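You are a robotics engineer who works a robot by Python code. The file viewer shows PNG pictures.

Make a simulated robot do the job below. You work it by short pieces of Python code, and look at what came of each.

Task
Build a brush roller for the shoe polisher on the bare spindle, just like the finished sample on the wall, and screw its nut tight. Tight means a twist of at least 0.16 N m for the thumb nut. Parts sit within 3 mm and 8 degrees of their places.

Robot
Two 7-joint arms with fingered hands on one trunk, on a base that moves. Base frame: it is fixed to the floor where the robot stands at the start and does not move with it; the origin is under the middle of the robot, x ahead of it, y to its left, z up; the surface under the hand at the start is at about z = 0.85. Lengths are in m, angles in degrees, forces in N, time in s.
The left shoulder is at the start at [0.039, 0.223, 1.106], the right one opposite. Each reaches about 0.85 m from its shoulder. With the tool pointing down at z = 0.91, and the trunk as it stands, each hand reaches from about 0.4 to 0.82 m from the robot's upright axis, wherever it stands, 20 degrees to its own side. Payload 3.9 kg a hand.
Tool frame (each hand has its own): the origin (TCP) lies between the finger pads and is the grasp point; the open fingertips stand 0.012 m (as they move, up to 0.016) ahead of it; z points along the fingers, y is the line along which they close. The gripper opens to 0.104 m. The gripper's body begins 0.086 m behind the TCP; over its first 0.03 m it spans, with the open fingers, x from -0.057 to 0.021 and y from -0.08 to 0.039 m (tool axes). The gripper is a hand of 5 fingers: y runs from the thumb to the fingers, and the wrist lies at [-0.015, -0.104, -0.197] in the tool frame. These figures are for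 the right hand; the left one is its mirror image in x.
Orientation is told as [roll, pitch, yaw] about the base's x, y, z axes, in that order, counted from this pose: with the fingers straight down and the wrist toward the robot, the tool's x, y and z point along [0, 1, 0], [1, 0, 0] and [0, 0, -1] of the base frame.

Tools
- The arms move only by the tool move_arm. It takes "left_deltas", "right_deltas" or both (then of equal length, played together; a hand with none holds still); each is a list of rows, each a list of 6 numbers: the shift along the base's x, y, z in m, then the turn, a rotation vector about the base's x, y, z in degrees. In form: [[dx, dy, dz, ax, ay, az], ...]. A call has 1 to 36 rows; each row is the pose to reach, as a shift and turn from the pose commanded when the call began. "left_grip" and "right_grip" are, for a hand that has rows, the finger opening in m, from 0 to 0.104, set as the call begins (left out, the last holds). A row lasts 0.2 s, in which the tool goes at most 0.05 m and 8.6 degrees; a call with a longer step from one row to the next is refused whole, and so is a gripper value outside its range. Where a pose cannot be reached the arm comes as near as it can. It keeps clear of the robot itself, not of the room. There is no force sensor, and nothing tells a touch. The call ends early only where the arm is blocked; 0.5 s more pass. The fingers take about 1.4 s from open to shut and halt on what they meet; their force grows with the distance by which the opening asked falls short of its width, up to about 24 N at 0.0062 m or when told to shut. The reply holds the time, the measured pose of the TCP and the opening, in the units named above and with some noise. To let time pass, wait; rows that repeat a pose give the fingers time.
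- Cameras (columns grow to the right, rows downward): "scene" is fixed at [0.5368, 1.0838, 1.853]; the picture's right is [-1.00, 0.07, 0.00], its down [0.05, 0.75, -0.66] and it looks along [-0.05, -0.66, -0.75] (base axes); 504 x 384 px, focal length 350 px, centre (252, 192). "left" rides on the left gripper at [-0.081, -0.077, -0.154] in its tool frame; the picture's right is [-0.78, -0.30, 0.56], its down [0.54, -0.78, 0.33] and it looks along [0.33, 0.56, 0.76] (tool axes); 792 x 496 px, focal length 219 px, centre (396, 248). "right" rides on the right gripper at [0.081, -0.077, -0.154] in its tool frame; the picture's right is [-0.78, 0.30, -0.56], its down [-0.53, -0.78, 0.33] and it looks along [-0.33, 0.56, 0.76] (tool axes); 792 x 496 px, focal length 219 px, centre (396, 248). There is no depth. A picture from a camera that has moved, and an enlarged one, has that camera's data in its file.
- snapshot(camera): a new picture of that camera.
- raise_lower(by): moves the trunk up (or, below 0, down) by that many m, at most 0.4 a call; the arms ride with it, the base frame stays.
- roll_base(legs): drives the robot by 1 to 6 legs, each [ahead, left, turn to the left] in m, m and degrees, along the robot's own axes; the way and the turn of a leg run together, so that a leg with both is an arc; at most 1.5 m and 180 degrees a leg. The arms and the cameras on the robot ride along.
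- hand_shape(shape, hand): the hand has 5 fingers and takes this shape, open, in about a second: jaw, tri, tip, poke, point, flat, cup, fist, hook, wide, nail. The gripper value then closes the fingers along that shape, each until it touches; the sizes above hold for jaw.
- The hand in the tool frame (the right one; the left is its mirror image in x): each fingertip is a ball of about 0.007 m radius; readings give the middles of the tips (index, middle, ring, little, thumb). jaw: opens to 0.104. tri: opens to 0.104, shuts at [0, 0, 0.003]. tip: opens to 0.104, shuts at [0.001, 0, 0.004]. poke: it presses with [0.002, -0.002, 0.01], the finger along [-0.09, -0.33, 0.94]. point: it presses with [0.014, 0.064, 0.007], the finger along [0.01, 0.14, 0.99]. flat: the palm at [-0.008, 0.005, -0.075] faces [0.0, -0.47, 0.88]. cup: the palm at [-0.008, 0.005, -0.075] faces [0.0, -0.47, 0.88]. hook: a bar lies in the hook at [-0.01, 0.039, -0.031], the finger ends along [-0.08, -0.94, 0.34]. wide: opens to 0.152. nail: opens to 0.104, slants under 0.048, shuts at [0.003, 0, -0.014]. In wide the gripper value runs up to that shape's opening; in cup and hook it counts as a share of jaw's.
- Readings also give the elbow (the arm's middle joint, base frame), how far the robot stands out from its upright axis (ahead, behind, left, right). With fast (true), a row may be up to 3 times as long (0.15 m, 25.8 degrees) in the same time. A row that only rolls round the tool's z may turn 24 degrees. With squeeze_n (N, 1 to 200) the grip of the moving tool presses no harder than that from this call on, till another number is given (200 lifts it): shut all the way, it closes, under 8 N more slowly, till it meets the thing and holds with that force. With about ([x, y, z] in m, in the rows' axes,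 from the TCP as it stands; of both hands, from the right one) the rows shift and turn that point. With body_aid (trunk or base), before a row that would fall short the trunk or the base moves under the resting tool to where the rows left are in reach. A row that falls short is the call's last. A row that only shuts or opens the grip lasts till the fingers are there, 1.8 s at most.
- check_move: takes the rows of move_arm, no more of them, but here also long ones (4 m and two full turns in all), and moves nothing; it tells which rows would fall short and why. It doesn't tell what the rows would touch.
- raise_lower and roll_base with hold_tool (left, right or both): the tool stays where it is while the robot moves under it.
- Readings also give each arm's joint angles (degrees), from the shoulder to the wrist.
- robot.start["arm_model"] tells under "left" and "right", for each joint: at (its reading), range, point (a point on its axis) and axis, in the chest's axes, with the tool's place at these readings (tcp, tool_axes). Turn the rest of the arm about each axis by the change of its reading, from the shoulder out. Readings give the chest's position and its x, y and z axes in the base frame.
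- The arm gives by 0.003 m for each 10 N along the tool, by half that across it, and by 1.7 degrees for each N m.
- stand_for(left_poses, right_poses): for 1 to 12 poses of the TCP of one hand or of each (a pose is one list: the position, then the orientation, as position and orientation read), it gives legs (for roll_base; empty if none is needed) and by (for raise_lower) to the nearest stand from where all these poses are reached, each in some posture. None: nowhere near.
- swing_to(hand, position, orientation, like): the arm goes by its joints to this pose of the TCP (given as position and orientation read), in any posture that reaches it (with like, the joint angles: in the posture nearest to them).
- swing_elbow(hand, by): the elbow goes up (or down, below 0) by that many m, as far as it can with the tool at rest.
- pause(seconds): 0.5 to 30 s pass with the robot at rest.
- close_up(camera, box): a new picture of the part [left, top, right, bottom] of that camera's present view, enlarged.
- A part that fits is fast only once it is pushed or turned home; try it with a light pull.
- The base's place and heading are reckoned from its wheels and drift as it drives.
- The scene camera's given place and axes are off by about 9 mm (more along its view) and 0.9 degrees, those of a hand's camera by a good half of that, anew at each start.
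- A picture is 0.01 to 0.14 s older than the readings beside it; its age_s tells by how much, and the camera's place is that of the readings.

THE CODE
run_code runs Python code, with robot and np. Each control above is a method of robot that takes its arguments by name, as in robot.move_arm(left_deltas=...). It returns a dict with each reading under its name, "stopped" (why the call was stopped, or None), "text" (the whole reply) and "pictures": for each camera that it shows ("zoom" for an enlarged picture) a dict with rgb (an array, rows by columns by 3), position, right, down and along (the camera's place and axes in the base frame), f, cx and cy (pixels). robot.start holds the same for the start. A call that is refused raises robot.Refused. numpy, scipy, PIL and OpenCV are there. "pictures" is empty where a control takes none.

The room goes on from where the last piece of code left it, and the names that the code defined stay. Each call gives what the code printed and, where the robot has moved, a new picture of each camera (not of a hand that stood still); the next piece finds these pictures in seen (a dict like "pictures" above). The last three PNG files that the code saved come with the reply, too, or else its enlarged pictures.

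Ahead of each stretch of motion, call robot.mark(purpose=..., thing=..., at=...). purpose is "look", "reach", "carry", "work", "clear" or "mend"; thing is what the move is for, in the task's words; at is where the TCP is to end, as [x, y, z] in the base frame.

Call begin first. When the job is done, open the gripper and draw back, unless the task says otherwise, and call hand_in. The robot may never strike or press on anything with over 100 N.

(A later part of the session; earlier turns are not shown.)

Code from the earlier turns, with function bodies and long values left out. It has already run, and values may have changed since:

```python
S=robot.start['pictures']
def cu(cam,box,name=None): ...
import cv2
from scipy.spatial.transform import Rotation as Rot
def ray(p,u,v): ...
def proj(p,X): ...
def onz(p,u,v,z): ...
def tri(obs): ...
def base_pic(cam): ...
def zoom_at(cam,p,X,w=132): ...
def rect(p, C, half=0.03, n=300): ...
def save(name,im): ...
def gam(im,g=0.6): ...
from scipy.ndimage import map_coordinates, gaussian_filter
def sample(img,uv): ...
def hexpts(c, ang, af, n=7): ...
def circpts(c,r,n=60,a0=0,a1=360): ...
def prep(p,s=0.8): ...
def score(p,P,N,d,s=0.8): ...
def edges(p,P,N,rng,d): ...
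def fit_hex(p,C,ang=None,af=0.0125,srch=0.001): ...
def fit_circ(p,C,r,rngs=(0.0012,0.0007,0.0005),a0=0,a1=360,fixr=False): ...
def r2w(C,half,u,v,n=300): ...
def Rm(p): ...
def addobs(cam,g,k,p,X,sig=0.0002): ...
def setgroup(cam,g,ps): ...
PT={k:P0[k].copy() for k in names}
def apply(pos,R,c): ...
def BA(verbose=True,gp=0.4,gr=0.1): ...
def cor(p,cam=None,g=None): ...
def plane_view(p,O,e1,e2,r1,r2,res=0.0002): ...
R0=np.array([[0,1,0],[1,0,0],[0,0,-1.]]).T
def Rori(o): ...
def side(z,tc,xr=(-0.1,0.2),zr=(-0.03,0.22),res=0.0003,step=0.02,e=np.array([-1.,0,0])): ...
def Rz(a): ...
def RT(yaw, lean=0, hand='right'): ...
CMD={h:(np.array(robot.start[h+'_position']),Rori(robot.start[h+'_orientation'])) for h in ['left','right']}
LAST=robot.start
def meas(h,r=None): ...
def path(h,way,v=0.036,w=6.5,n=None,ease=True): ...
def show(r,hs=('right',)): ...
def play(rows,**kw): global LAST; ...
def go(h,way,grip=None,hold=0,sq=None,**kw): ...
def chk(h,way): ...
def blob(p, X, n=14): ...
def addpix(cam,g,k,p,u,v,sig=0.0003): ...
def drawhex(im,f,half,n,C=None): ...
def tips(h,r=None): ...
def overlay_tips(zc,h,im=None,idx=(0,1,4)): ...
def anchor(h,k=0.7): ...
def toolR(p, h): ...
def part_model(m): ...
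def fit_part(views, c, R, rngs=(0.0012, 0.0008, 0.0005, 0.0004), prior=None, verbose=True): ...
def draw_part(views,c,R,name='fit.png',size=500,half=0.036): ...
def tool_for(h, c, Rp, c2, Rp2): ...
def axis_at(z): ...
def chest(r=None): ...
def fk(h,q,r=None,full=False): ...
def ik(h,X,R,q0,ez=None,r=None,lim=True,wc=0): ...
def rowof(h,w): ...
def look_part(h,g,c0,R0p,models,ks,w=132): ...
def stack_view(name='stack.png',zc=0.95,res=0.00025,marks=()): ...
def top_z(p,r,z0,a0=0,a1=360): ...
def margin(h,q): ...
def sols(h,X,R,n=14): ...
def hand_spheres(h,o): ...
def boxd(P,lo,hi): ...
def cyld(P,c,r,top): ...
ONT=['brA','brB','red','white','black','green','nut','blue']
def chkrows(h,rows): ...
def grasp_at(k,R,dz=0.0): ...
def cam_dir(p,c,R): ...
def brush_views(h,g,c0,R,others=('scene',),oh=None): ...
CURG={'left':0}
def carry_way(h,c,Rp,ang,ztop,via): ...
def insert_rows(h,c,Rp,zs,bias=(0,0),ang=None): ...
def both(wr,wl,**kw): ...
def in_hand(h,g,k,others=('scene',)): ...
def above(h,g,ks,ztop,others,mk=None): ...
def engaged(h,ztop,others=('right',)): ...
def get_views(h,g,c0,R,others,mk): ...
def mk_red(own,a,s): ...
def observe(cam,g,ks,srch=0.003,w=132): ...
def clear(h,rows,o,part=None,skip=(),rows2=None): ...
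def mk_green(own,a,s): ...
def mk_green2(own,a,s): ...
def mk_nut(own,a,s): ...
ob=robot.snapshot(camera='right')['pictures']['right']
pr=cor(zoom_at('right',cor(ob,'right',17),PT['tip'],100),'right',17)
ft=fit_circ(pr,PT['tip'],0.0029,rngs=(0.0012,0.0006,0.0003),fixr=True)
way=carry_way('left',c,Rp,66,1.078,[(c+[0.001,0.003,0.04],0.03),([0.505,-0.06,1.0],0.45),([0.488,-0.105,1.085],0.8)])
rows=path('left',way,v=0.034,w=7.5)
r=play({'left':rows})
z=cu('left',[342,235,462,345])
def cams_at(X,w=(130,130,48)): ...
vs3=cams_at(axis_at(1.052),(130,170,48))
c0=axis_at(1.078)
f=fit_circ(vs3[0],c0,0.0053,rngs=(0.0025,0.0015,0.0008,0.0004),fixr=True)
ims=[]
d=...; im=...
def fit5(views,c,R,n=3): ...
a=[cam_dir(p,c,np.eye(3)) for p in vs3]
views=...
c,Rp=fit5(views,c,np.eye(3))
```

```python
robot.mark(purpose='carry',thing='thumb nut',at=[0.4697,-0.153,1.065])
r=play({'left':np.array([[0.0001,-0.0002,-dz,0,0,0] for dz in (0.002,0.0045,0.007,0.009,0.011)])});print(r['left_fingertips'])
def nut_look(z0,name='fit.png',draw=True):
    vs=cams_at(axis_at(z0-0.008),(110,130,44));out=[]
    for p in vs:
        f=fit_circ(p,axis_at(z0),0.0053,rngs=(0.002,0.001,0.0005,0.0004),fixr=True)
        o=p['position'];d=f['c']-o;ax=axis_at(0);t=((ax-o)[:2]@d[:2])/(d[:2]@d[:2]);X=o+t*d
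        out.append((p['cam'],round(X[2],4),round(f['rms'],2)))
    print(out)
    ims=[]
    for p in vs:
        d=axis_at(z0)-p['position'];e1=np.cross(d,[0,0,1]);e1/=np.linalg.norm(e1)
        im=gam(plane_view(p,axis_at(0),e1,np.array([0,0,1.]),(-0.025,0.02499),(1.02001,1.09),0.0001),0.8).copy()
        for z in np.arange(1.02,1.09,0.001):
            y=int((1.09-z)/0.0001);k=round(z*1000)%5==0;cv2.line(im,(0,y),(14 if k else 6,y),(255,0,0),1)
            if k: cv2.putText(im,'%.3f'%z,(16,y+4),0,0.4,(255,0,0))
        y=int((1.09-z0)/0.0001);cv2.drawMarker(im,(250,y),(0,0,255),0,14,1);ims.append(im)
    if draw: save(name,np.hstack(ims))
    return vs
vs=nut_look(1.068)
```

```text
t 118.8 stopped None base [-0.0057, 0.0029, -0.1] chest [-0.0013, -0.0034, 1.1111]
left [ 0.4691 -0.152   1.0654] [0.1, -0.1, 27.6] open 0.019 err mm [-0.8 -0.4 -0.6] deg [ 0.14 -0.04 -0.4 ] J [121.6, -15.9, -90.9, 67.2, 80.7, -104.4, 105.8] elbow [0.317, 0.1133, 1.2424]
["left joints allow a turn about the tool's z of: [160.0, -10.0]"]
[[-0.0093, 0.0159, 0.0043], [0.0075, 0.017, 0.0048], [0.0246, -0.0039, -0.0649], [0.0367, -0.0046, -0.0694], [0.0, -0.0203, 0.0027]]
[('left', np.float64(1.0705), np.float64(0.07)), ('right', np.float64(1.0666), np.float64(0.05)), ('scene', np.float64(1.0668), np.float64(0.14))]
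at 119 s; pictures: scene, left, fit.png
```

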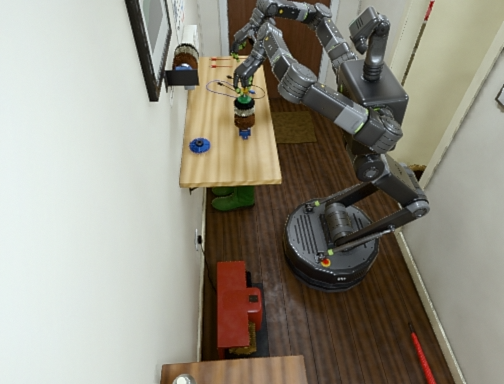

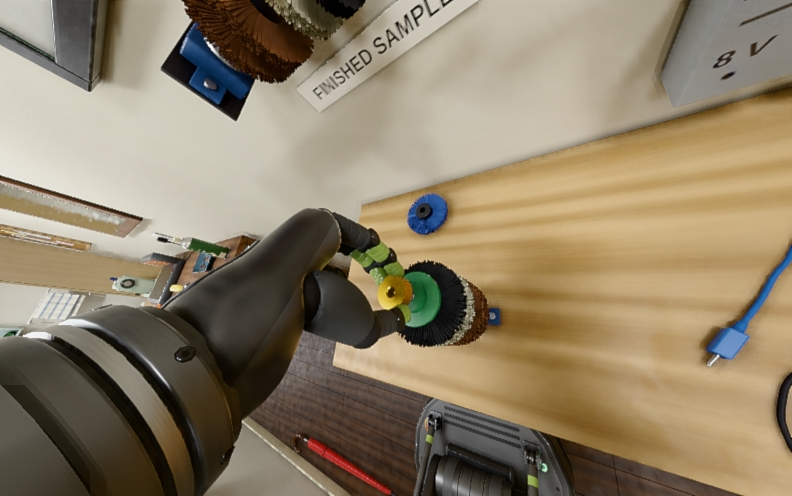

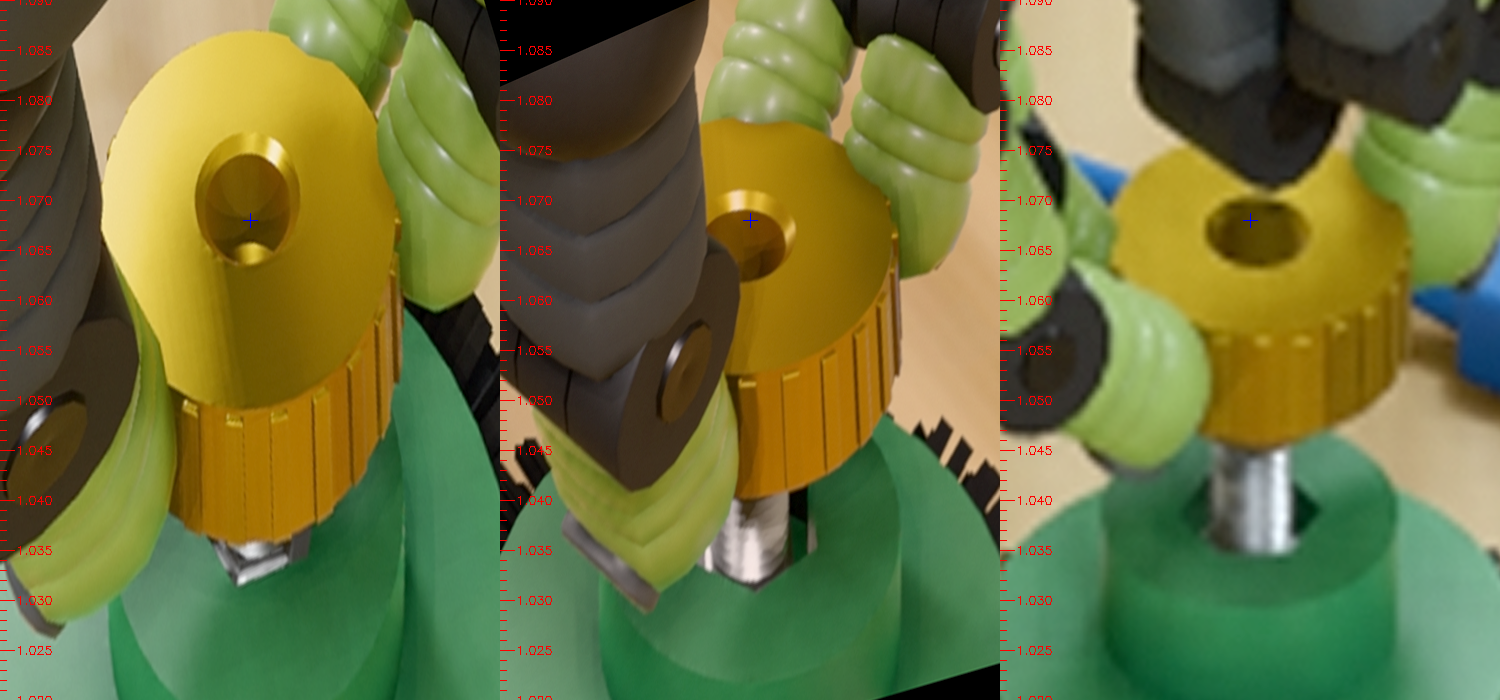

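```python
r=play({'left':np.array([[0.0002,-0.0002,-dz,0,0,0] for dz in (0.0013,0.0027,0.004)])});print(r['left_fingertips'])
vs=nut_look(1.064)
```

```text
t 119.9 stopped None base [-0.0057, 0.0029, -0.1] chest [-0.0013, -0.0033, 1.1111]
left [ 0.4695 -0.1526  1.062 ] [0.0, -0.1, 27.6] open 0.019 err mm [-0.6 -0.8 -0. ] deg [ 0.05 -0.09 -0.4 ] J [121.2, -15.9, -91.1, 67.5, 80.4, -104.2, 106.2] elbow [0.3174, 0.1115, 1.243]
["left joints allow a turn about the tool's z of: [160.0, -10.0]"]
[[-0.0093, 0.0159, 0.0043], [0.0075, 0.017, 0.0048], [0.0246, -0.0039, -0.0649], [0.0367, -0.0046, -0.0694], [0.0, -0.0203, 0.0027]]
[('left', np.float64(1.0622), np.float64(0.16)), ('right', np.float64(1.0631), np.float64(0.07)), ('scene', np.float64(1.0636), np.float64(0.13))]
at 120 s; pictures: scene, left, fit.png
```

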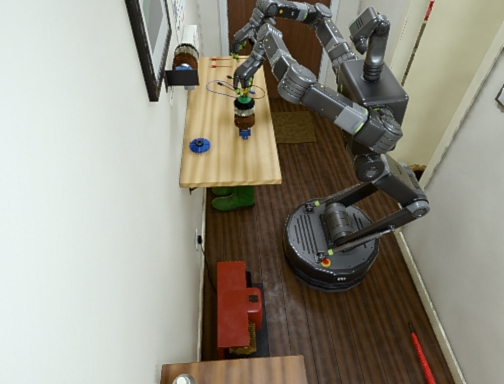

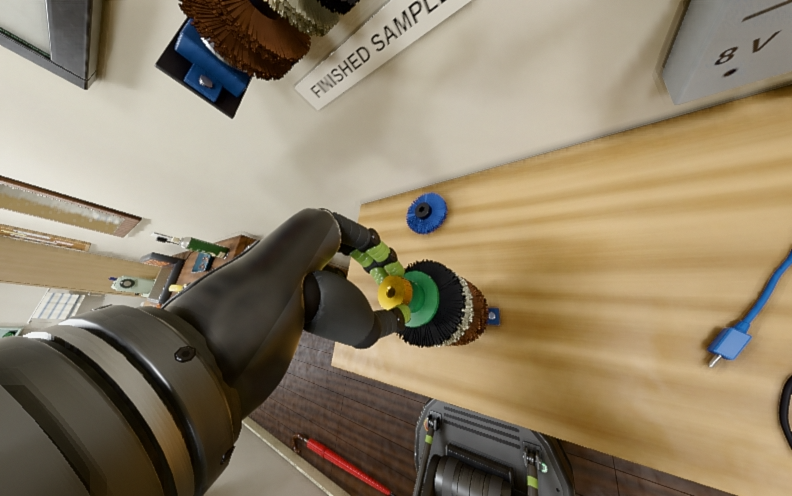

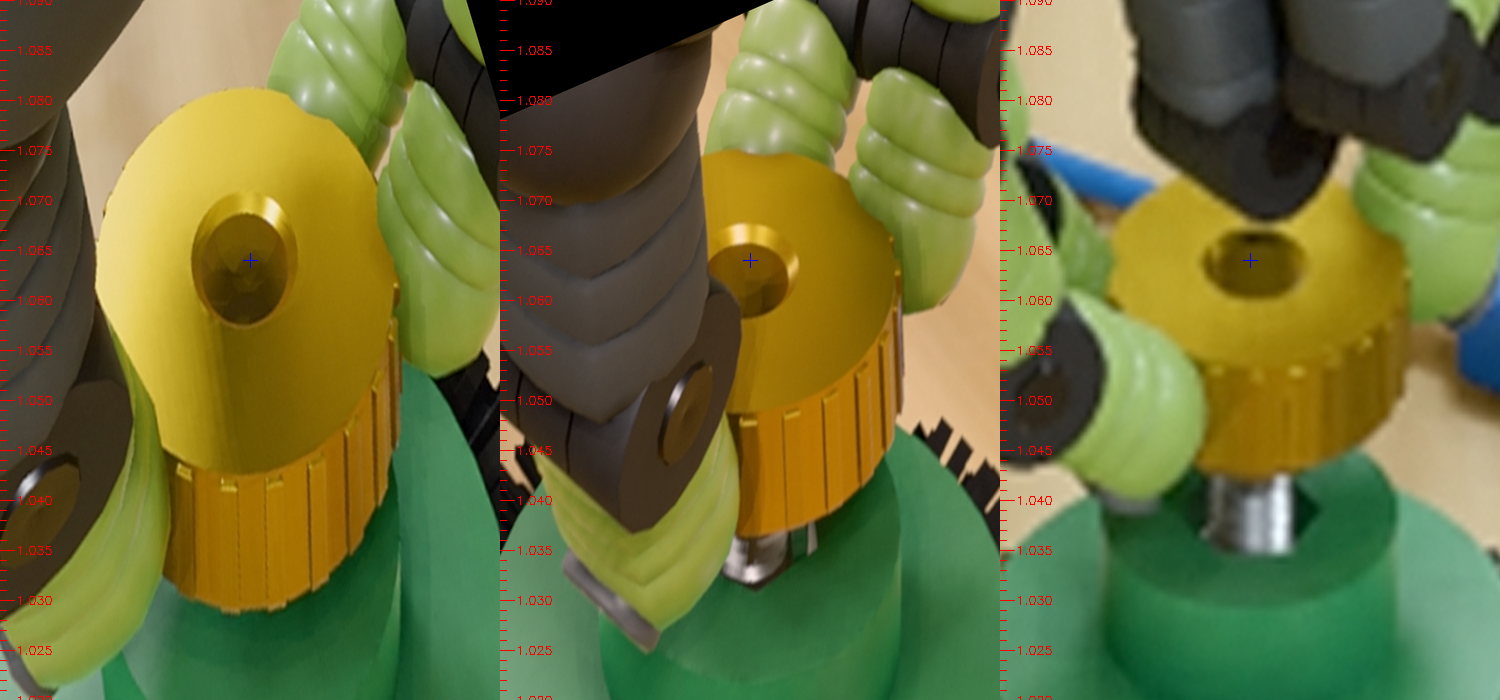

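```python
r=play({'left':np.array([[0.0,0.0,-dz,0,0,0] for dz in (0.0013,0.0027,0.004)])});print(r['left_fingertips'])
vs=nut_look(1.061)
```

```text
t 121.0 stopped None base [-0.0057, 0.0029, -0.1] chest [-0.0016, -0.0032, 1.1111]
left [ 0.4696 -0.1524  1.0583] [0.0, -0.1, 27.6] open 0.019 err mm [-0.5 -0.6  0.3] deg [ 0.05 -0.09 -0.4 ] J [120.9, -15.9, -91.2, 67.8, 80.2, -104.1, 106.4] elbow [0.3194, 0.1152, 1.2412]
["left joints allow a turn about the tool's z of: [160.0, -10.0]"]
[[-0.0093, 0.0159, 0.0043], [0.009, 0.0157, 0.0046], [0.0246, -0.0039, -0.0649], [0.0367, -0.0046, -0.0694], [0.0, -0.0203, 0.0027]]
[('left', np.float64(1.0635), np.float64(0.06)), ('right', np.float64(1.0608), np.float64(0.05)), ('scene', np.float64(1.0612), np.float64(0.07))]
at 121 s; pictures: scene, fit.png
```

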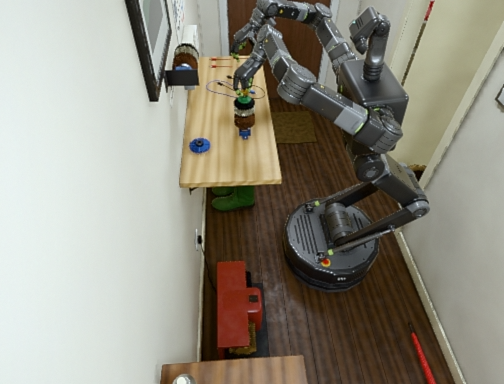

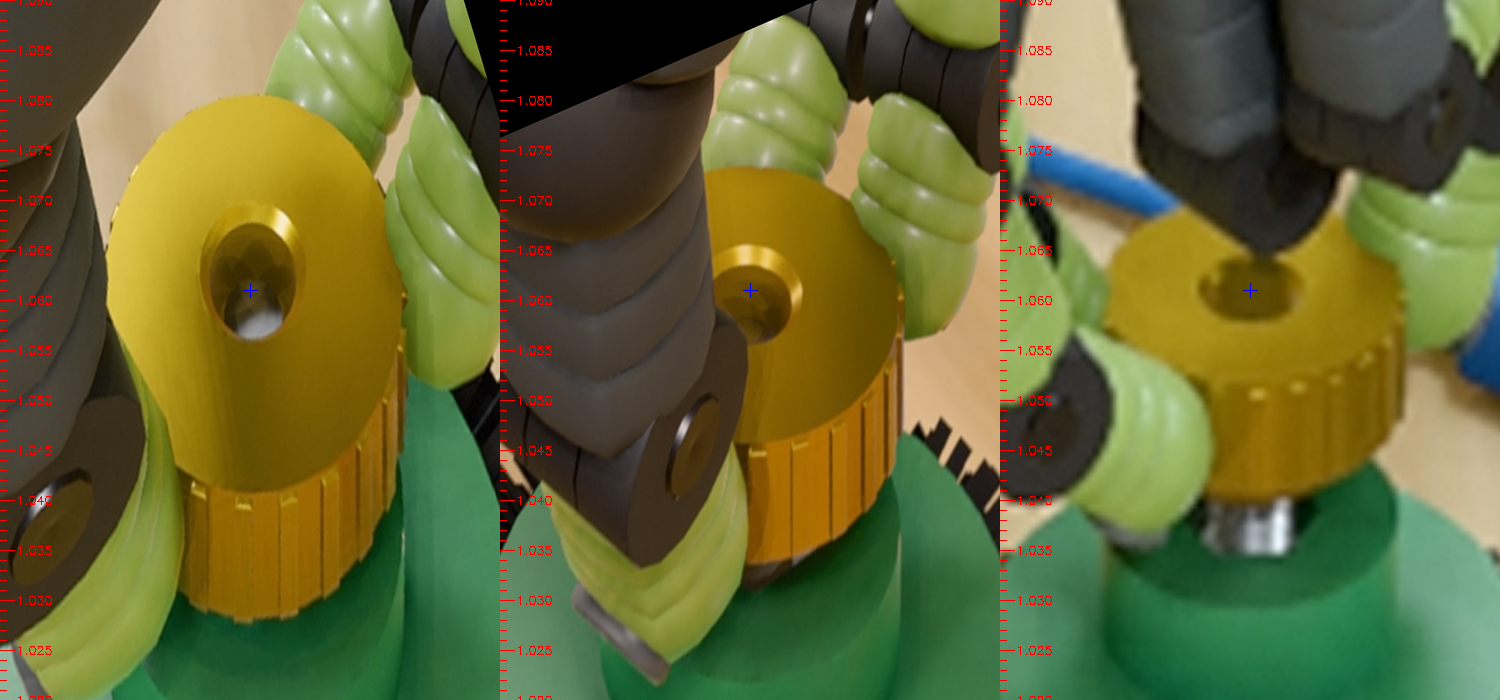

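```python
def yaw_of(h): return Rot.from_matrix(CMD[h][1]@R0.T).as_euler('xyz',degrees=True)[2]
def turn_rows(h,dyaw,off,dz,step=18):
    # turn about the vertical through TCP-off
    n=int(np.ceil(abs(dyaw)/step))+1;w=np.ones(n);w[0]=w[-1]=0.5;t=np.cumsum(w)/w.sum();off=np.array([off[0],off[1],0.])
    return np.array([np.r_[Rz(dyaw*s)@off-off+[0,0,dz*s],0,0,dyaw*s] for s in t])
rows=turn_rows('left',-160,(0.0018,0.0),-0.0002,step=16)
clear('left',rows,0.02);print(chkrows('left',rows))
robot.mark(purpose='work',thing='thumb nut',at=[0.468,-0.153,1.058])
try:
    r=play({'left':rows});print(r['left_fingertips'])
    vs=nut_look(1.0605)
except robot.Refused as e: print('refused',e)
```

```text
left 11 rows; clearance mm: {'spindle': (0, 0.0), 'stack': (8, 11.0), 'sample': (20, 11.0), 'wall': (136, 11.0), 'transf': (259, 4.75), 'other': (45, 1.75), 'parts': (222, 2.25)}
every row is in reach
t 123.6 stopped None base [-0.0057, 0.0029, -0.1] chest [-0.0003, -0.003, 1.1105]
left [ 0.4674 -0.1526  1.0561] [0.1, -0.2, -131.8] open 0.0182 err mm [ 0.8 -0.2 -1.7] deg [-0.22  0.06  0.2 ] J [108.4, -12.5, -79.6, 37.0, 128.4, -96.0, -74.3] elbow [0.3437, 0.1326, 1.1808]
["left joints allow a turn about the tool's z of: [10.0, -140.0]"]
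[[-0.0093, 0.0159, 0.0043], [0.0091, 0.0153, 0.0049], [0.0246, -0.0039, -0.0649], [0.0367, -0.0046, -0.0694], [-0.001, -0.0214, 0.0028]]
[('left', np.float64(1.0591), np.float64(0.08)), ('right', np.float64(1.0596), np.float64(0.15)), ('scene', np.float64(1.0606), np.float64(0.19))]
at 124 s; pictures: scene, left, fit.png
```

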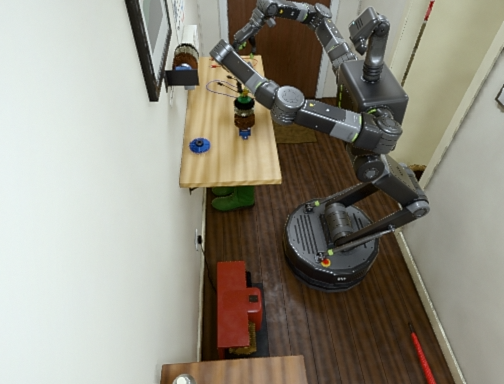

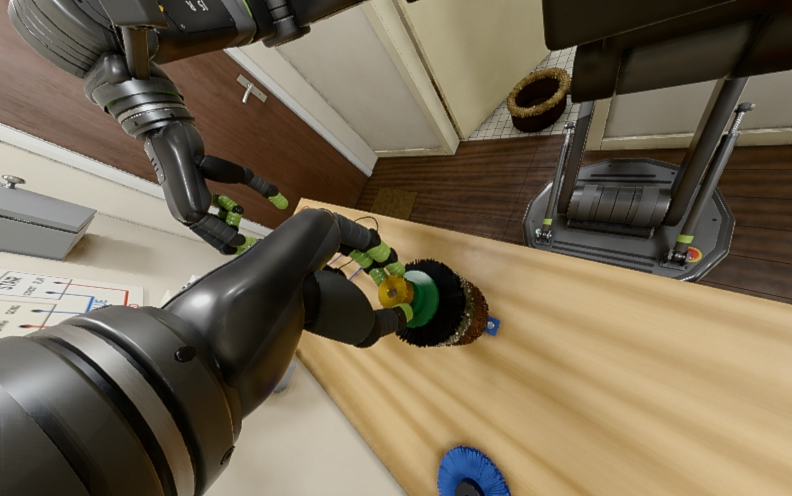

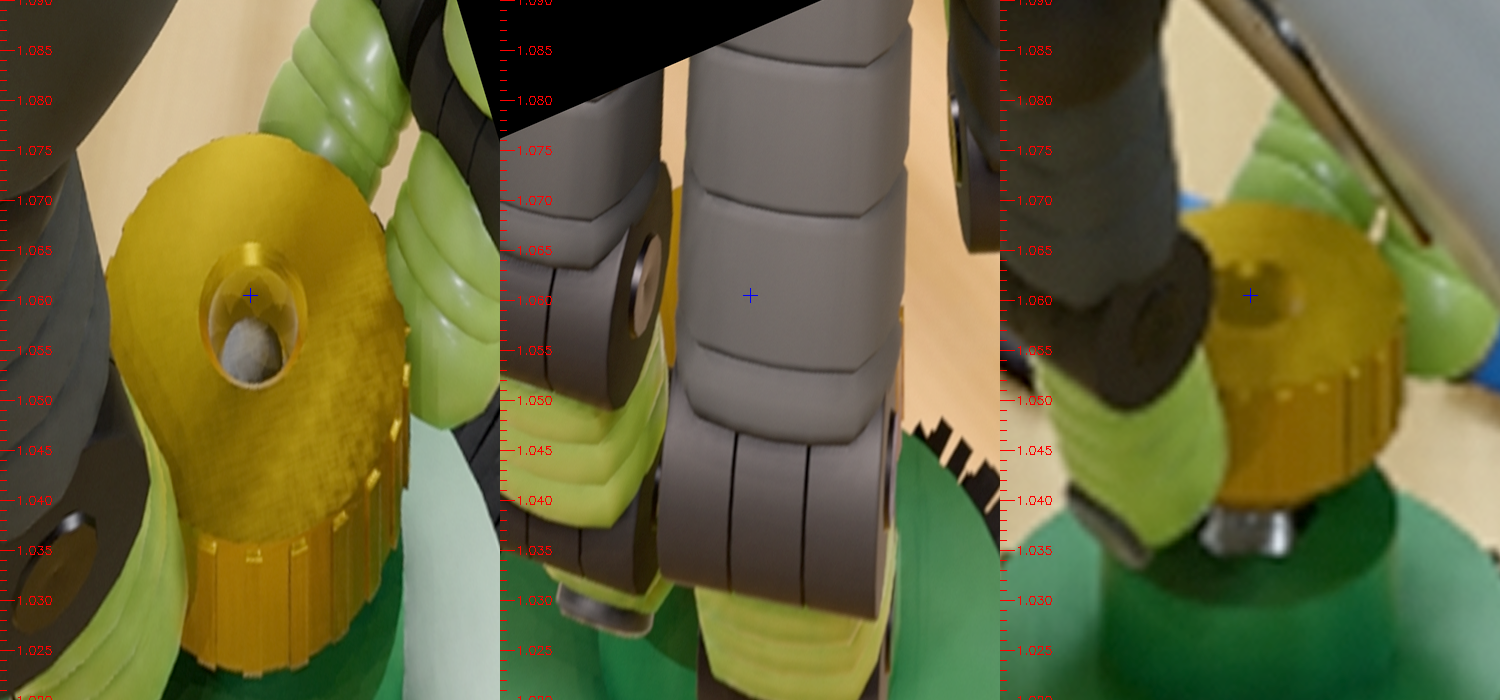

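```python
YA,YB=28,-130
def spin_rows(h,y1,z1,step=20,first_hold=True):
    y0=yaw_of(h);p0,Ra=CMD[h];n=int(np.ceil(abs(y1-y0)/step))+1;w=np.ones(n);w[0]=w[-1]=0.5;t=np.cumsum(w)/w.sum()
    def tcp(y,z): return axis_at(z)+RT(y,0,h)@np.array([0,0.0013,0])
    e0=(p0-tcp(y0,p0[2]))
    rows=[np.r_[tcp(y0+(y1-y0)*s,p0[2]+(z1-p0[2])*s)+e0*(1-s)-p0,0,0,(y1-y0)*s] for s in t]
    return np.array(([np.zeros(6)] if first_hold else [])+rows)
SC=[]
def scene_edge():
    p=cor(zoom_at('scene',cor(S['scene'],'scene',0),axis_at(1.05),44),'scene',0)
    d=axis_at(1.05)-p['position'];e1=np.cross(d,[0,0,1]);e1/=np.linalg.norm(e1)
    im=plane_view(p,axis_at(0),e1,np.array([0,0,1.]),(-0.025,0.02499),(1.02001,1.09),0.0001);SC.append(im)
    g=im[:,240:300].astype(float).mean(1);y=g[:,0]-g[:,2];yy=y[400:680];th=0.5*np.percentile(yy,90)
    i=np.where(yy>th)[0];i=i[np.r_[True,np.cumsum(np.diff(i)>3)==0]].max();return 1.09-(400+i+(yy[i]-th)/(yy[i]-yy[i+1]+1e-9))*0.0001
def ribs(z0):
    ob=robot.snapshot(camera='left')['pictures']['left'];p=cor(zoom_at('left',cor(ob,'left'),axis_at(z0),100),'left')
    f=fit_circ(p,axis_at(z0),0.0053,rngs=(0.002,0.001,0.0005,0.0004),fixr=True);a0=cam_dir(p,f['c'],np.eye(3))
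    A=np.arange(-22,53,0.25);Zs=np.arange(-0.0005,-0.0105,-0.0001);aa,zz=np.meshgrid(np.radians(a0+A),Zs)
    X=f['c']+np.stack([0.015*np.cos(aa),0.015*np.sin(aa),zz],-1).reshape(-1,3)
    im=sample(p['rgb'].astype(float),proj(p,X)).reshape(aa.shape+(3,))
    g=im.sum(2);e=np.abs(g-gaussian_filter(g,(0,6))).mean(0);e-=e.mean()
    ph=np.degrees(np.angle((e*np.exp(1j*24*np.radians(a0+A))).sum()))/24
    return ph%15,im.astype(np.uint8)
ZN=1.0605;RB=[];LOG=[]
def quiet(rows,**kw):
    global LAST
    r=robot.move_arm(left_deltas=rows.tolist(),**kw);LAST=r
    CMD['left']=(CMD['left'][0]+rows[-1][:3],Rot.from_rotvec(rows[-1][3:],degrees=True).as_matrix()@CMD['left'][1])
    p,R=meas('left');e=Rot.from_matrix(R@CMD['left'][1].T).as_rotvec(degrees=True)
    print('  t',r['clock'],r['stopped'],'open',r['left_opening'],'ori',r['left_orientation'],'err',((p-CMD['left'][0])*1e3).round(1),e.round(2),'tips',np.array(r['left_fingertips'])[[0,1,4],:2].ravel())
    assert r['stopped'] is None and np.linalg.norm(e)<3
    return r
def back():
    robot.mark(purpose='reach',thing='thumb nut',at=axis_at(ZN-0.0015).tolist())
    quiet(spin_rows('left',YA,ZN-0.001,step=22),left_grip=0.044)
    ph,im=ribs(ZN);RB.append(im);z=scene_edge();print('  nut edge z %.4f rib phase %.1f'%(z,ph));LOG.append((z,ph));return z,ph
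def stroke(sq=12,step=18,yb=None):
    global ZN
    yb=YB if yb is None else yb
    robot.mark(purpose='work',thing='thumb nut',at=axis_at(ZN-0.002).tolist())
    dz=0.00125*(yaw_of('left')-yb)/360
    quiet(spin_rows('left',yb,CMD['left'][0][2]-dz,step=step),left_grip=0.0,squeeze_n=sq);ZN-=dz
    ph,im=ribs(ZN);RB.append(im);print('  rib phase after %.1f'%ph);return ph
print('phase now',ribs(ZN)[0])
back();stroke();back()
save('a.png',np.hstack(SC[-3:]));save('b.png',np.vstack(RB))
```

```text
phase now 8.557117589165223
  t 127.2 None open 0.0443 ori [-0.2, 0.1, 28.1] err [-1.5 -0.4 -1.4] [-0.22 -0.01  0.1 ] tips [-0.008   0.0298  0.0094  0.0293  0.0001 -0.0303]
  nut edge z 1.0395 rib phase 8.6
  t 130.7 None open 0.0221 ori [0.3, -0.3, -130.2] err [ 0.2  1.5 -1.3] [-0.42 -0.04 -0.2 ] tips [-0.0077  0.0172  0.0089  0.0166 -0.0008 -0.0197]
  rib phase after 8.2
  t 134.3 None open 0.0443 ori [-0.1, 0.1, 28.1] err [-1.3 -0.3 -0.5] [-0.14  0.04  0.1 ] tips [-0.0094  0.0275  0.0088  0.0286  0.0001 -0.0301]
  nut edge z 1.0391 rib phase 0.5
at 134 s; pictures: scene, left, a.png, b.png
```

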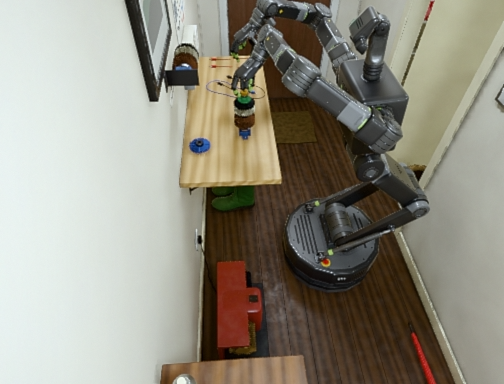

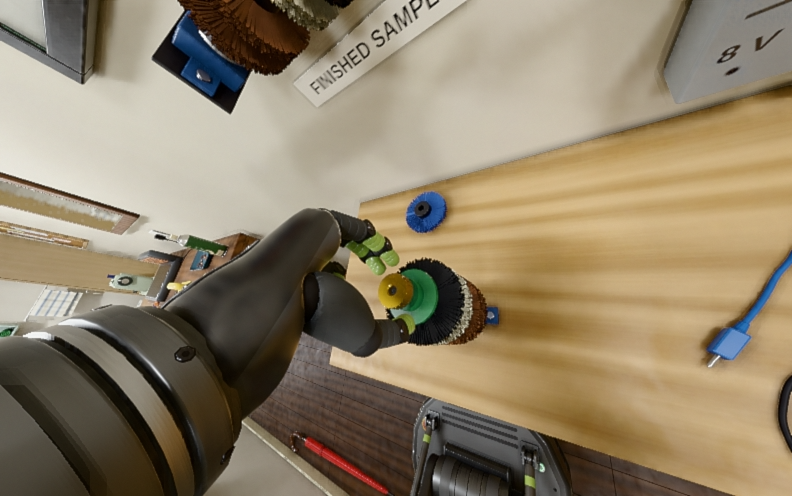

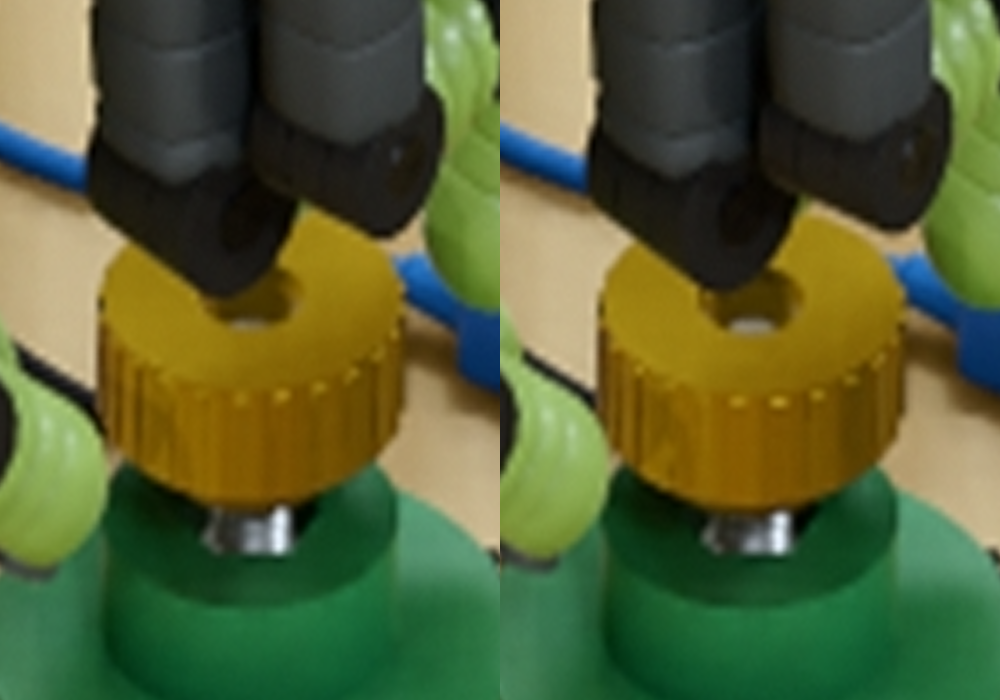

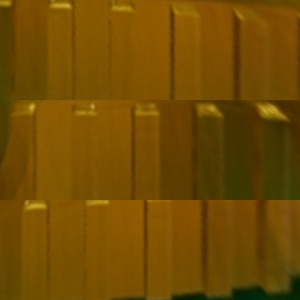

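```python
def cycles(n):
    for i in range(n):
        z0,ph0=LOG[-1];stroke();z,ph=back()
        d=(ph-ph0+158+7.5)%15-7.5;print('== advance %.2f mm, phase slip %.1f, ZN %.4f'%((z0-z)*1e3,d,ZN))
        if abs(d)>2.5 or z0-z<0.00015: print('lagging');break
cycles(5)
save('a.png',np.hstack(SC[-3:]))
```

```text
t 137.7 None open 0.023 ori [0.2, -0.4, -130.1] err [ 0.4  0.8 -0.8] [-0.43  0.1  -0.1 ] tips [-0.0092  0.0163  0.008   0.0155 -0.002  -0.0202]
  rib phase after 8.2
  t 141.9 None open 0.0447 ori [0.1, 0.0, 27.8] err [-1.2 -0.7 -0. ] [ 0.09  0.05 -0.2 ] tips [-0.0095  0.0282  0.0079  0.0291 -0.0006 -0.0301]
  nut edge z 1.0384 rib phase 6.3
== advance 0.77 mm, phase slip -1.3, ZN 1.0594
  t 145.4 None open 0.024 ori [0.1, -0.1, -129.9] err [ 0.4  1.  -1.2] [-0.14 -0.01  0.1 ] tips [-0.0092  0.0165  0.009   0.0173 -0.0018 -0.0209]
  rib phase after 13.6
  t 149.0 None open 0.045 ori [-0.3, 0.1, 27.8] err [ 0.9 -1.2 -0.4] [-0.31 -0.05 -0.2 ] tips [-0.0084  0.0291  0.0091  0.0288  0.0003 -0.0312]
  nut edge z 1.0381 rib phase 12.2
== advance 0.25 mm, phase slip -1.0, ZN 1.0589
  t 152.5 None open 0.0244 ori [0.1, -0.4, -130.3] err [-0.8  0.9 -1.4] [-0.37  0.18 -0.3 ] tips [-0.0092  0.0153  0.0089  0.0154 -0.0019 -0.0211]
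  rib phase after 0.2
  t 156.1 None open 0.0432 ori [-0.4, 0.1, 27.9] err [-0.6  0.1 -0.8] [-0.4 -0.1 -0.1] tips [-0.0089  0.0278  0.0094  0.0291 -0.0005 -0.0302]
  nut edge z 1.0377 rib phase 2.3
== advance 0.43 mm, phase slip -1.9, ZN 1.0583
  t 159.7 None open 0.0202 ori [0.0, -0.7, -130.1] err [-0.3 -1.5 -0.8] [-0.54  0.45 -0.1 ] tips [-0.0095  0.0148  0.0089  0.0152 -0.0018 -0.0204]
  rib phase after 10.5
  t 163.3 None open 0.0443 ori [-0.2, -0.2, 28.1] err [-0.7 -0.7 -1.2] [-0.08 -0.27  0.1 ] tips [-0.0076  0.0292  0.0088  0.0293  0.0001 -0.0303]
  nut edge z 1.0371 rib phase 5.3
== advance 0.56 mm, phase slip -4.0, ZN 1.0578
lagging
at 163 s; pictures: scene, left, a.png
```

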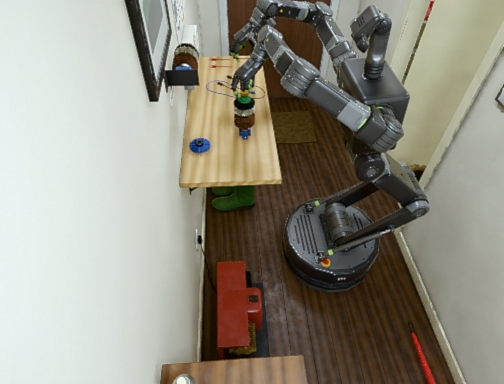

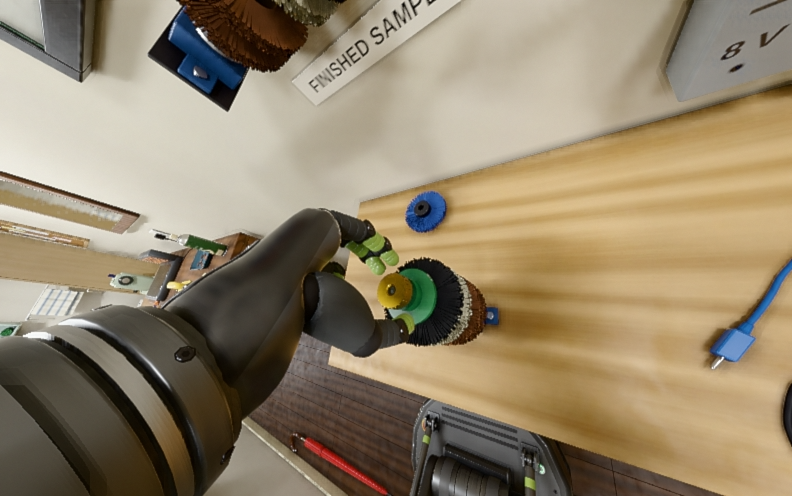

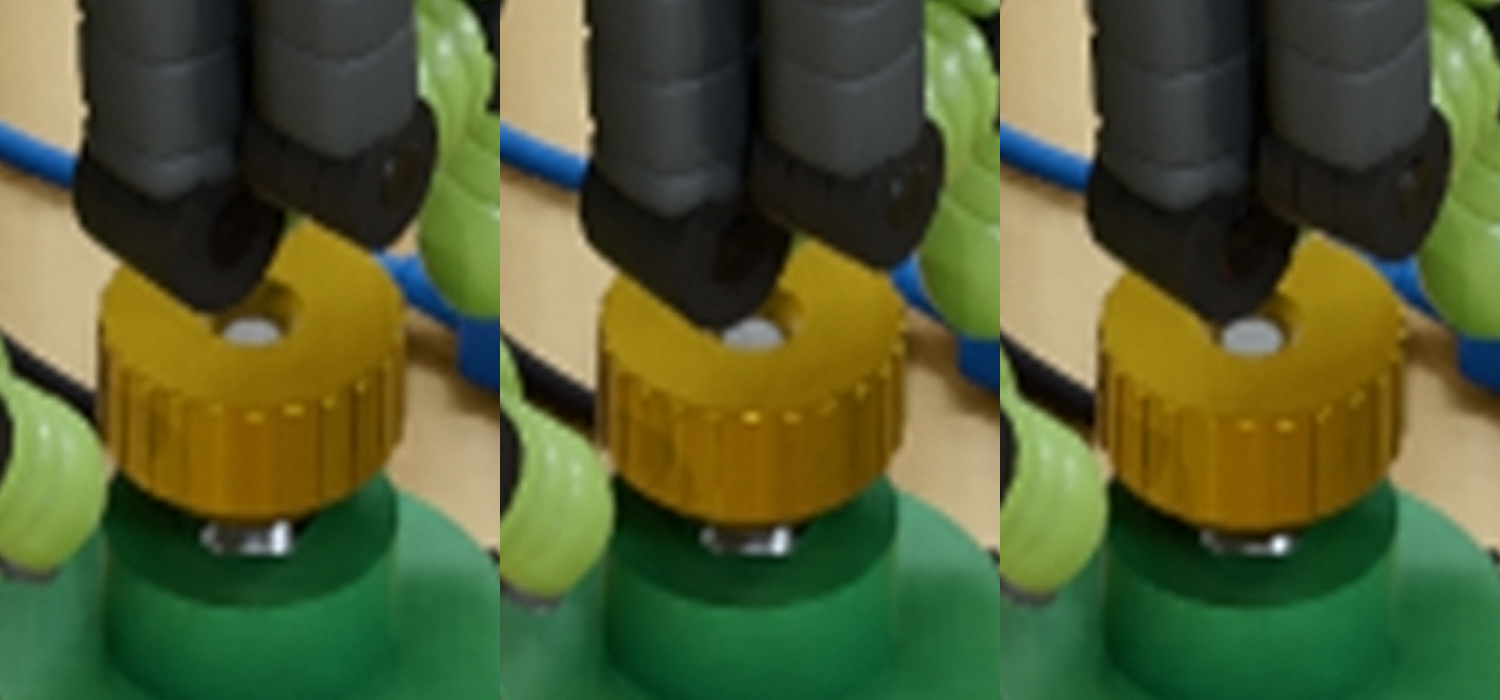

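```python
def edge_of(im):
    y=(im[...,0].astype(float)-im[...,1]*0.35-im[...,2]*0.65);y=gaussian_filter(y,2);out=[]
    for x in list(range(130,200,4))+list(range(305,375,4)):
        col=y[400:640,x];top=np.percentile(col[:60],50);bot=np.percentile(col[-40:],50);th=(top+bot)/2
        i=np.argmax(col<th);out.append(400+i-1+(col[i-1]-th)/(col[i-1]-col[i]+1e-9))
    return np.mean(out)*0.1
print([round(edge_of(im)-edge_of(SC[0]),2) for im in SC])
def cycles(n,sq=12):
    for i in range(n):
        e0=edge_of(SC[-1]);z0,ph0=LOG[-1];stroke(sq);z,ph=back();adv=edge_of(SC[-1])-e0
        d=(ph-ph0+158+7.5)%15-7.5;print('== advance %.2f mm, total %.2f, phase slip %.1f, ZN %.4f'%(adv,edge_of(SC[-1])-edge_of(SC[0]),d,ZN))
        if adv<0.3: print('lagging');break
cycles(5)
save('a.png',np.hstack(SC[-3:]))
```

```text
[np.float64(0.0), np.float64(0.55), np.float64(1.08), np.float64(1.6), np.float64(2.08), np.float64(2.65)]
  t 166.8 None open 0.0225 ori [-0.1, -0.7, -130.0] err [-0.2 -0.4 -1.5] [-0.47  0.53 -0.  ] tips [-0.0092  0.0147  0.0094  0.0152 -0.0034 -0.0204]
  rib phase after 11.8
  t 170.6 None open 0.0445 ori [-0.1, -0.1, 28.0] err [-0.  -0.9  0.2] [-0.04 -0.14 -0.  ] tips [-0.0087  0.0289  0.007   0.0293  0.0007 -0.0298]
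  nut edge z 1.0367 rib phase 0.6
== advance 0.49 mm, total 3.15, phase slip 3.3, ZN 1.0572
  t 174.2 None open 0.022 ori [0.1, -0.4, -130.2] err [ 0.1  0.2 -2. ] [-0.37  0.18 -0.2 ] tips [-0.0089  0.0148  0.0083  0.0165 -0.0024 -0.0209]
  rib phase after 9.0
  t 177.9 None open 0.0448 ori [-0.1, 0.2, 27.8] err [-0.1 -1.5 -0.5] [-0.18  0.13 -0.2 ] tips [-0.0092  0.0282  0.0089  0.0291 -0.0003 -0.03  ]
  nut edge z 1.0361 rib phase 9.0
== advance 0.54 mm, total 3.68, phase slip 1.4, ZN 1.0567
  t 181.4 None open 0.0225 ori [-0.1, -0.6, -129.9] err [ 0.1  1.1 -1.3] [-0.4   0.46  0.1 ] tips [-0.0078  0.0161  0.0083  0.0155 -0.0027 -0.0216]
  rib phase after 9.0
  t 185.0 None open 0.044 ori [-0.4, 0.1, 27.8] err [-0.5 -0.8  0.9] [-0.4 -0.1 -0.2] tips [-0.0088  0.0286  0.0088  0.0288  0.0004 -0.0296]
  nut edge z 1.0356 rib phase 7.3
== advance 0.52 mm, total 4.21, phase slip 6.2, ZN 1.0561
  t 188.7 None open 0.0152 ori [-0.3, -0.6, -130.0] err [-5.9  0.2 -0.6] [-0.27  0.62 -0.  ] tips [-0.009   0.0091  0.0086  0.0142 -0.0151 -0.0107]
  rib phase after 10.6
  t 192.0 None open 0.0435 ori [-0.4, 0.1, 27.9] err [-0.9 -0.4 -1.9] [-0.4 -0.1 -0.1] tips [-0.0085  0.029   0.0088  0.0298 -0.0002 -0.0316]
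  nut edge z 1.0354 rib phase 0.9
== advance 0.22 mm, total 4.43, phase slip 1.6, ZN 1.0556
lagging
at 192 s; pictures: scene, a.png
```

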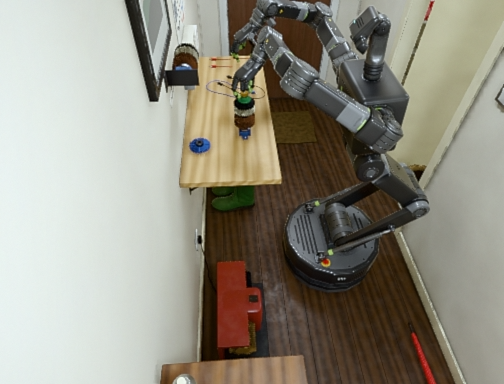

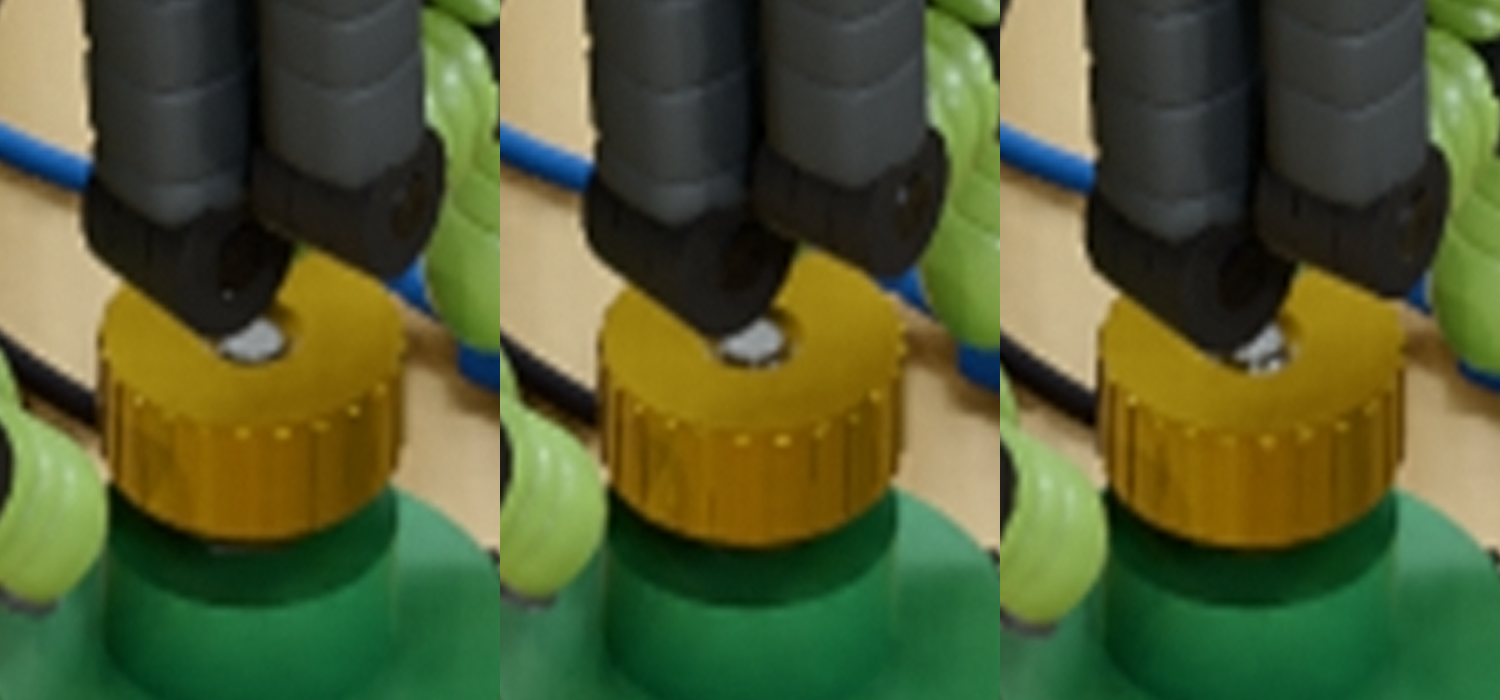

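```python
ZN=1.0559
def unwrap(cam,A0,A1):
    ob=robot.snapshot(camera=cam)['pictures'][cam]
    p=cor(zoom_at(cam,cor(ob,cam),axis_at(1.048),100 if cam!='scene' else 44),cam)
    a0=cam_dir(p,axis_at(ZN),np.eye(3))
    f=fit_circ(p,axis_at(1.026),0.027,a0=a0-60,a1=a0+60,fixr=True) if cam!='scene' else dict(c=axis_at(1.026))
    C=axis_at(ZN)+(f['c']-axis_at(1.026))
    A=np.arange(A0,A1,0.15);Zs=np.arange(0.002,-0.013,-0.00008);aa,zz=np.meshgrid(np.radians(A),Zs)
    X=C+np.stack([0.015*np.cos(aa),0.015*np.sin(aa),zz],-1).reshape(-1,3)
    im=sample(p['rgb'].astype(float),proj(p,X)).reshape(aa.shape+(3,)).astype(np.uint8)
    im=gam(im,0.7).copy()
    for a in range(int(A0),int(A1),5):
        x=int((a-A0)/0.15);cv2.line(im,(x,0),(x,10 if a%15==0 else 4),(255,0,0),1)
    return im
UW=[]
def uw():
    UW.append(np.hstack([unwrap('right',-165,-60),unwrap('scene',45,135)]));save('uw.png',np.vstack(UW[-6:]))
uw()
robot.mark(purpose='work',thing='thumb nut',at=axis_at(ZN-0.002).tolist())
def twist_rows(dy,n,hold=0,lead=0):
    off=RT(yaw_of('left'),0,'left')@np.array([0,0.0013,0])
    return np.array([np.zeros(6)]*lead+[np.r_[Rz(dy*s)@off-off,0,0,dy*s] for s in list(np.arange(1,n+1)/n)+[1]*hold])
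r=quiet(twist_rows(-12,3,hold=1,lead=3),left_grip=0.0,squeeze_n=200);uw()
r=quiet(twist_rows(-12,3,hold=1));uw()
z=cu('left',[342,235,462,345]);save('a.png',gam(z['rgb']))
```

```text
t 194.7 None open 0.0196 ori [0.2, 0.3, 15.8] err [-1.4 -1.  -2.1] [ 0.11  0.34 -0.2 ] tips [-0.0089  0.0171  0.0107  0.0172 -0.0027 -0.0179]
  t 195.7 None open 0.0196 ori [0.1, -0.1, 4.4] err [-1.3 -0.2 -2.1] [ 0.11 -0.09  0.4 ] tips [-0.0089  0.0171  0.0107  0.0172 -0.0027 -0.0179]
at 196 s; pictures: scene, left, uw.png, a.png
```

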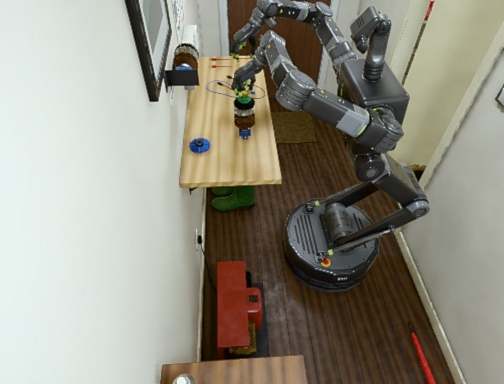

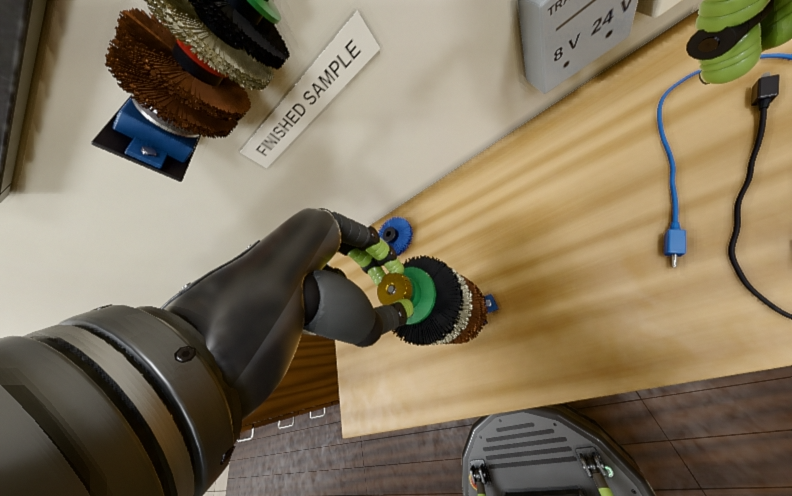

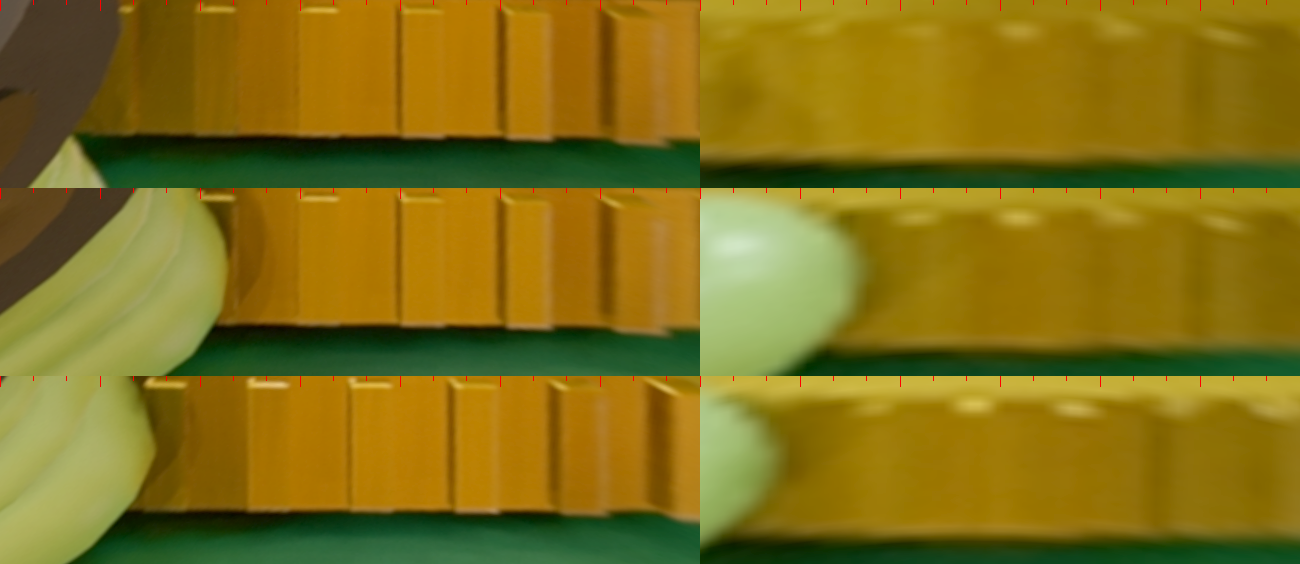

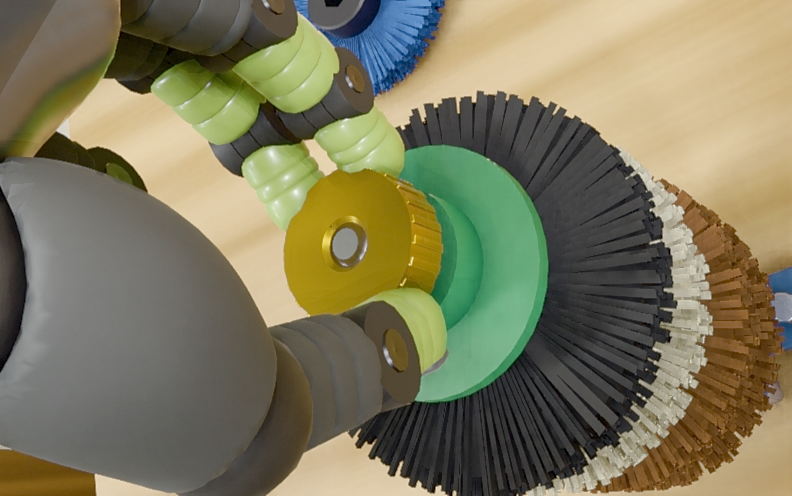

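```python
def brush_top():
    ob=robot.snapshot(camera='right')['pictures']['right'];p=cor(zoom_at('right',cor(ob,'right'),axis_at(1.015),220),'right')
    return gam(rect(p,axis_at(1.0105),0.05,450),0.45)
BT=[brush_top()]
r=quiet(twist_rows(-12,3,hold=1));uw()
r=quiet(twist_rows(-12,3,hold=1));uw()
BT.append(brush_top());save('a.png',np.hstack(BT))
z=cu('left',[342,235,462,345]);save('b.png',gam(z['rgb']))
```

```text
t 196.6 None open 0.0197 ori [-0.3, 0.3, -7.5] err [-1.1 -0.  -2. ] [-0.26  0.34  0.5 ] tips [-0.0089  0.0171  0.0108  0.0168 -0.0032 -0.0191]
  t 197.7 None open 0.0193 ori [-0.1, -0.3, -19.9] err [-2.6 -3.7 -0.9] [-0.2  -0.25  0.1 ] tips [-0.0087  0.0145  0.0098  0.0182  0.     -0.0179]
at 198 s; pictures: scene, left, uw.png, a.png, b.png
```

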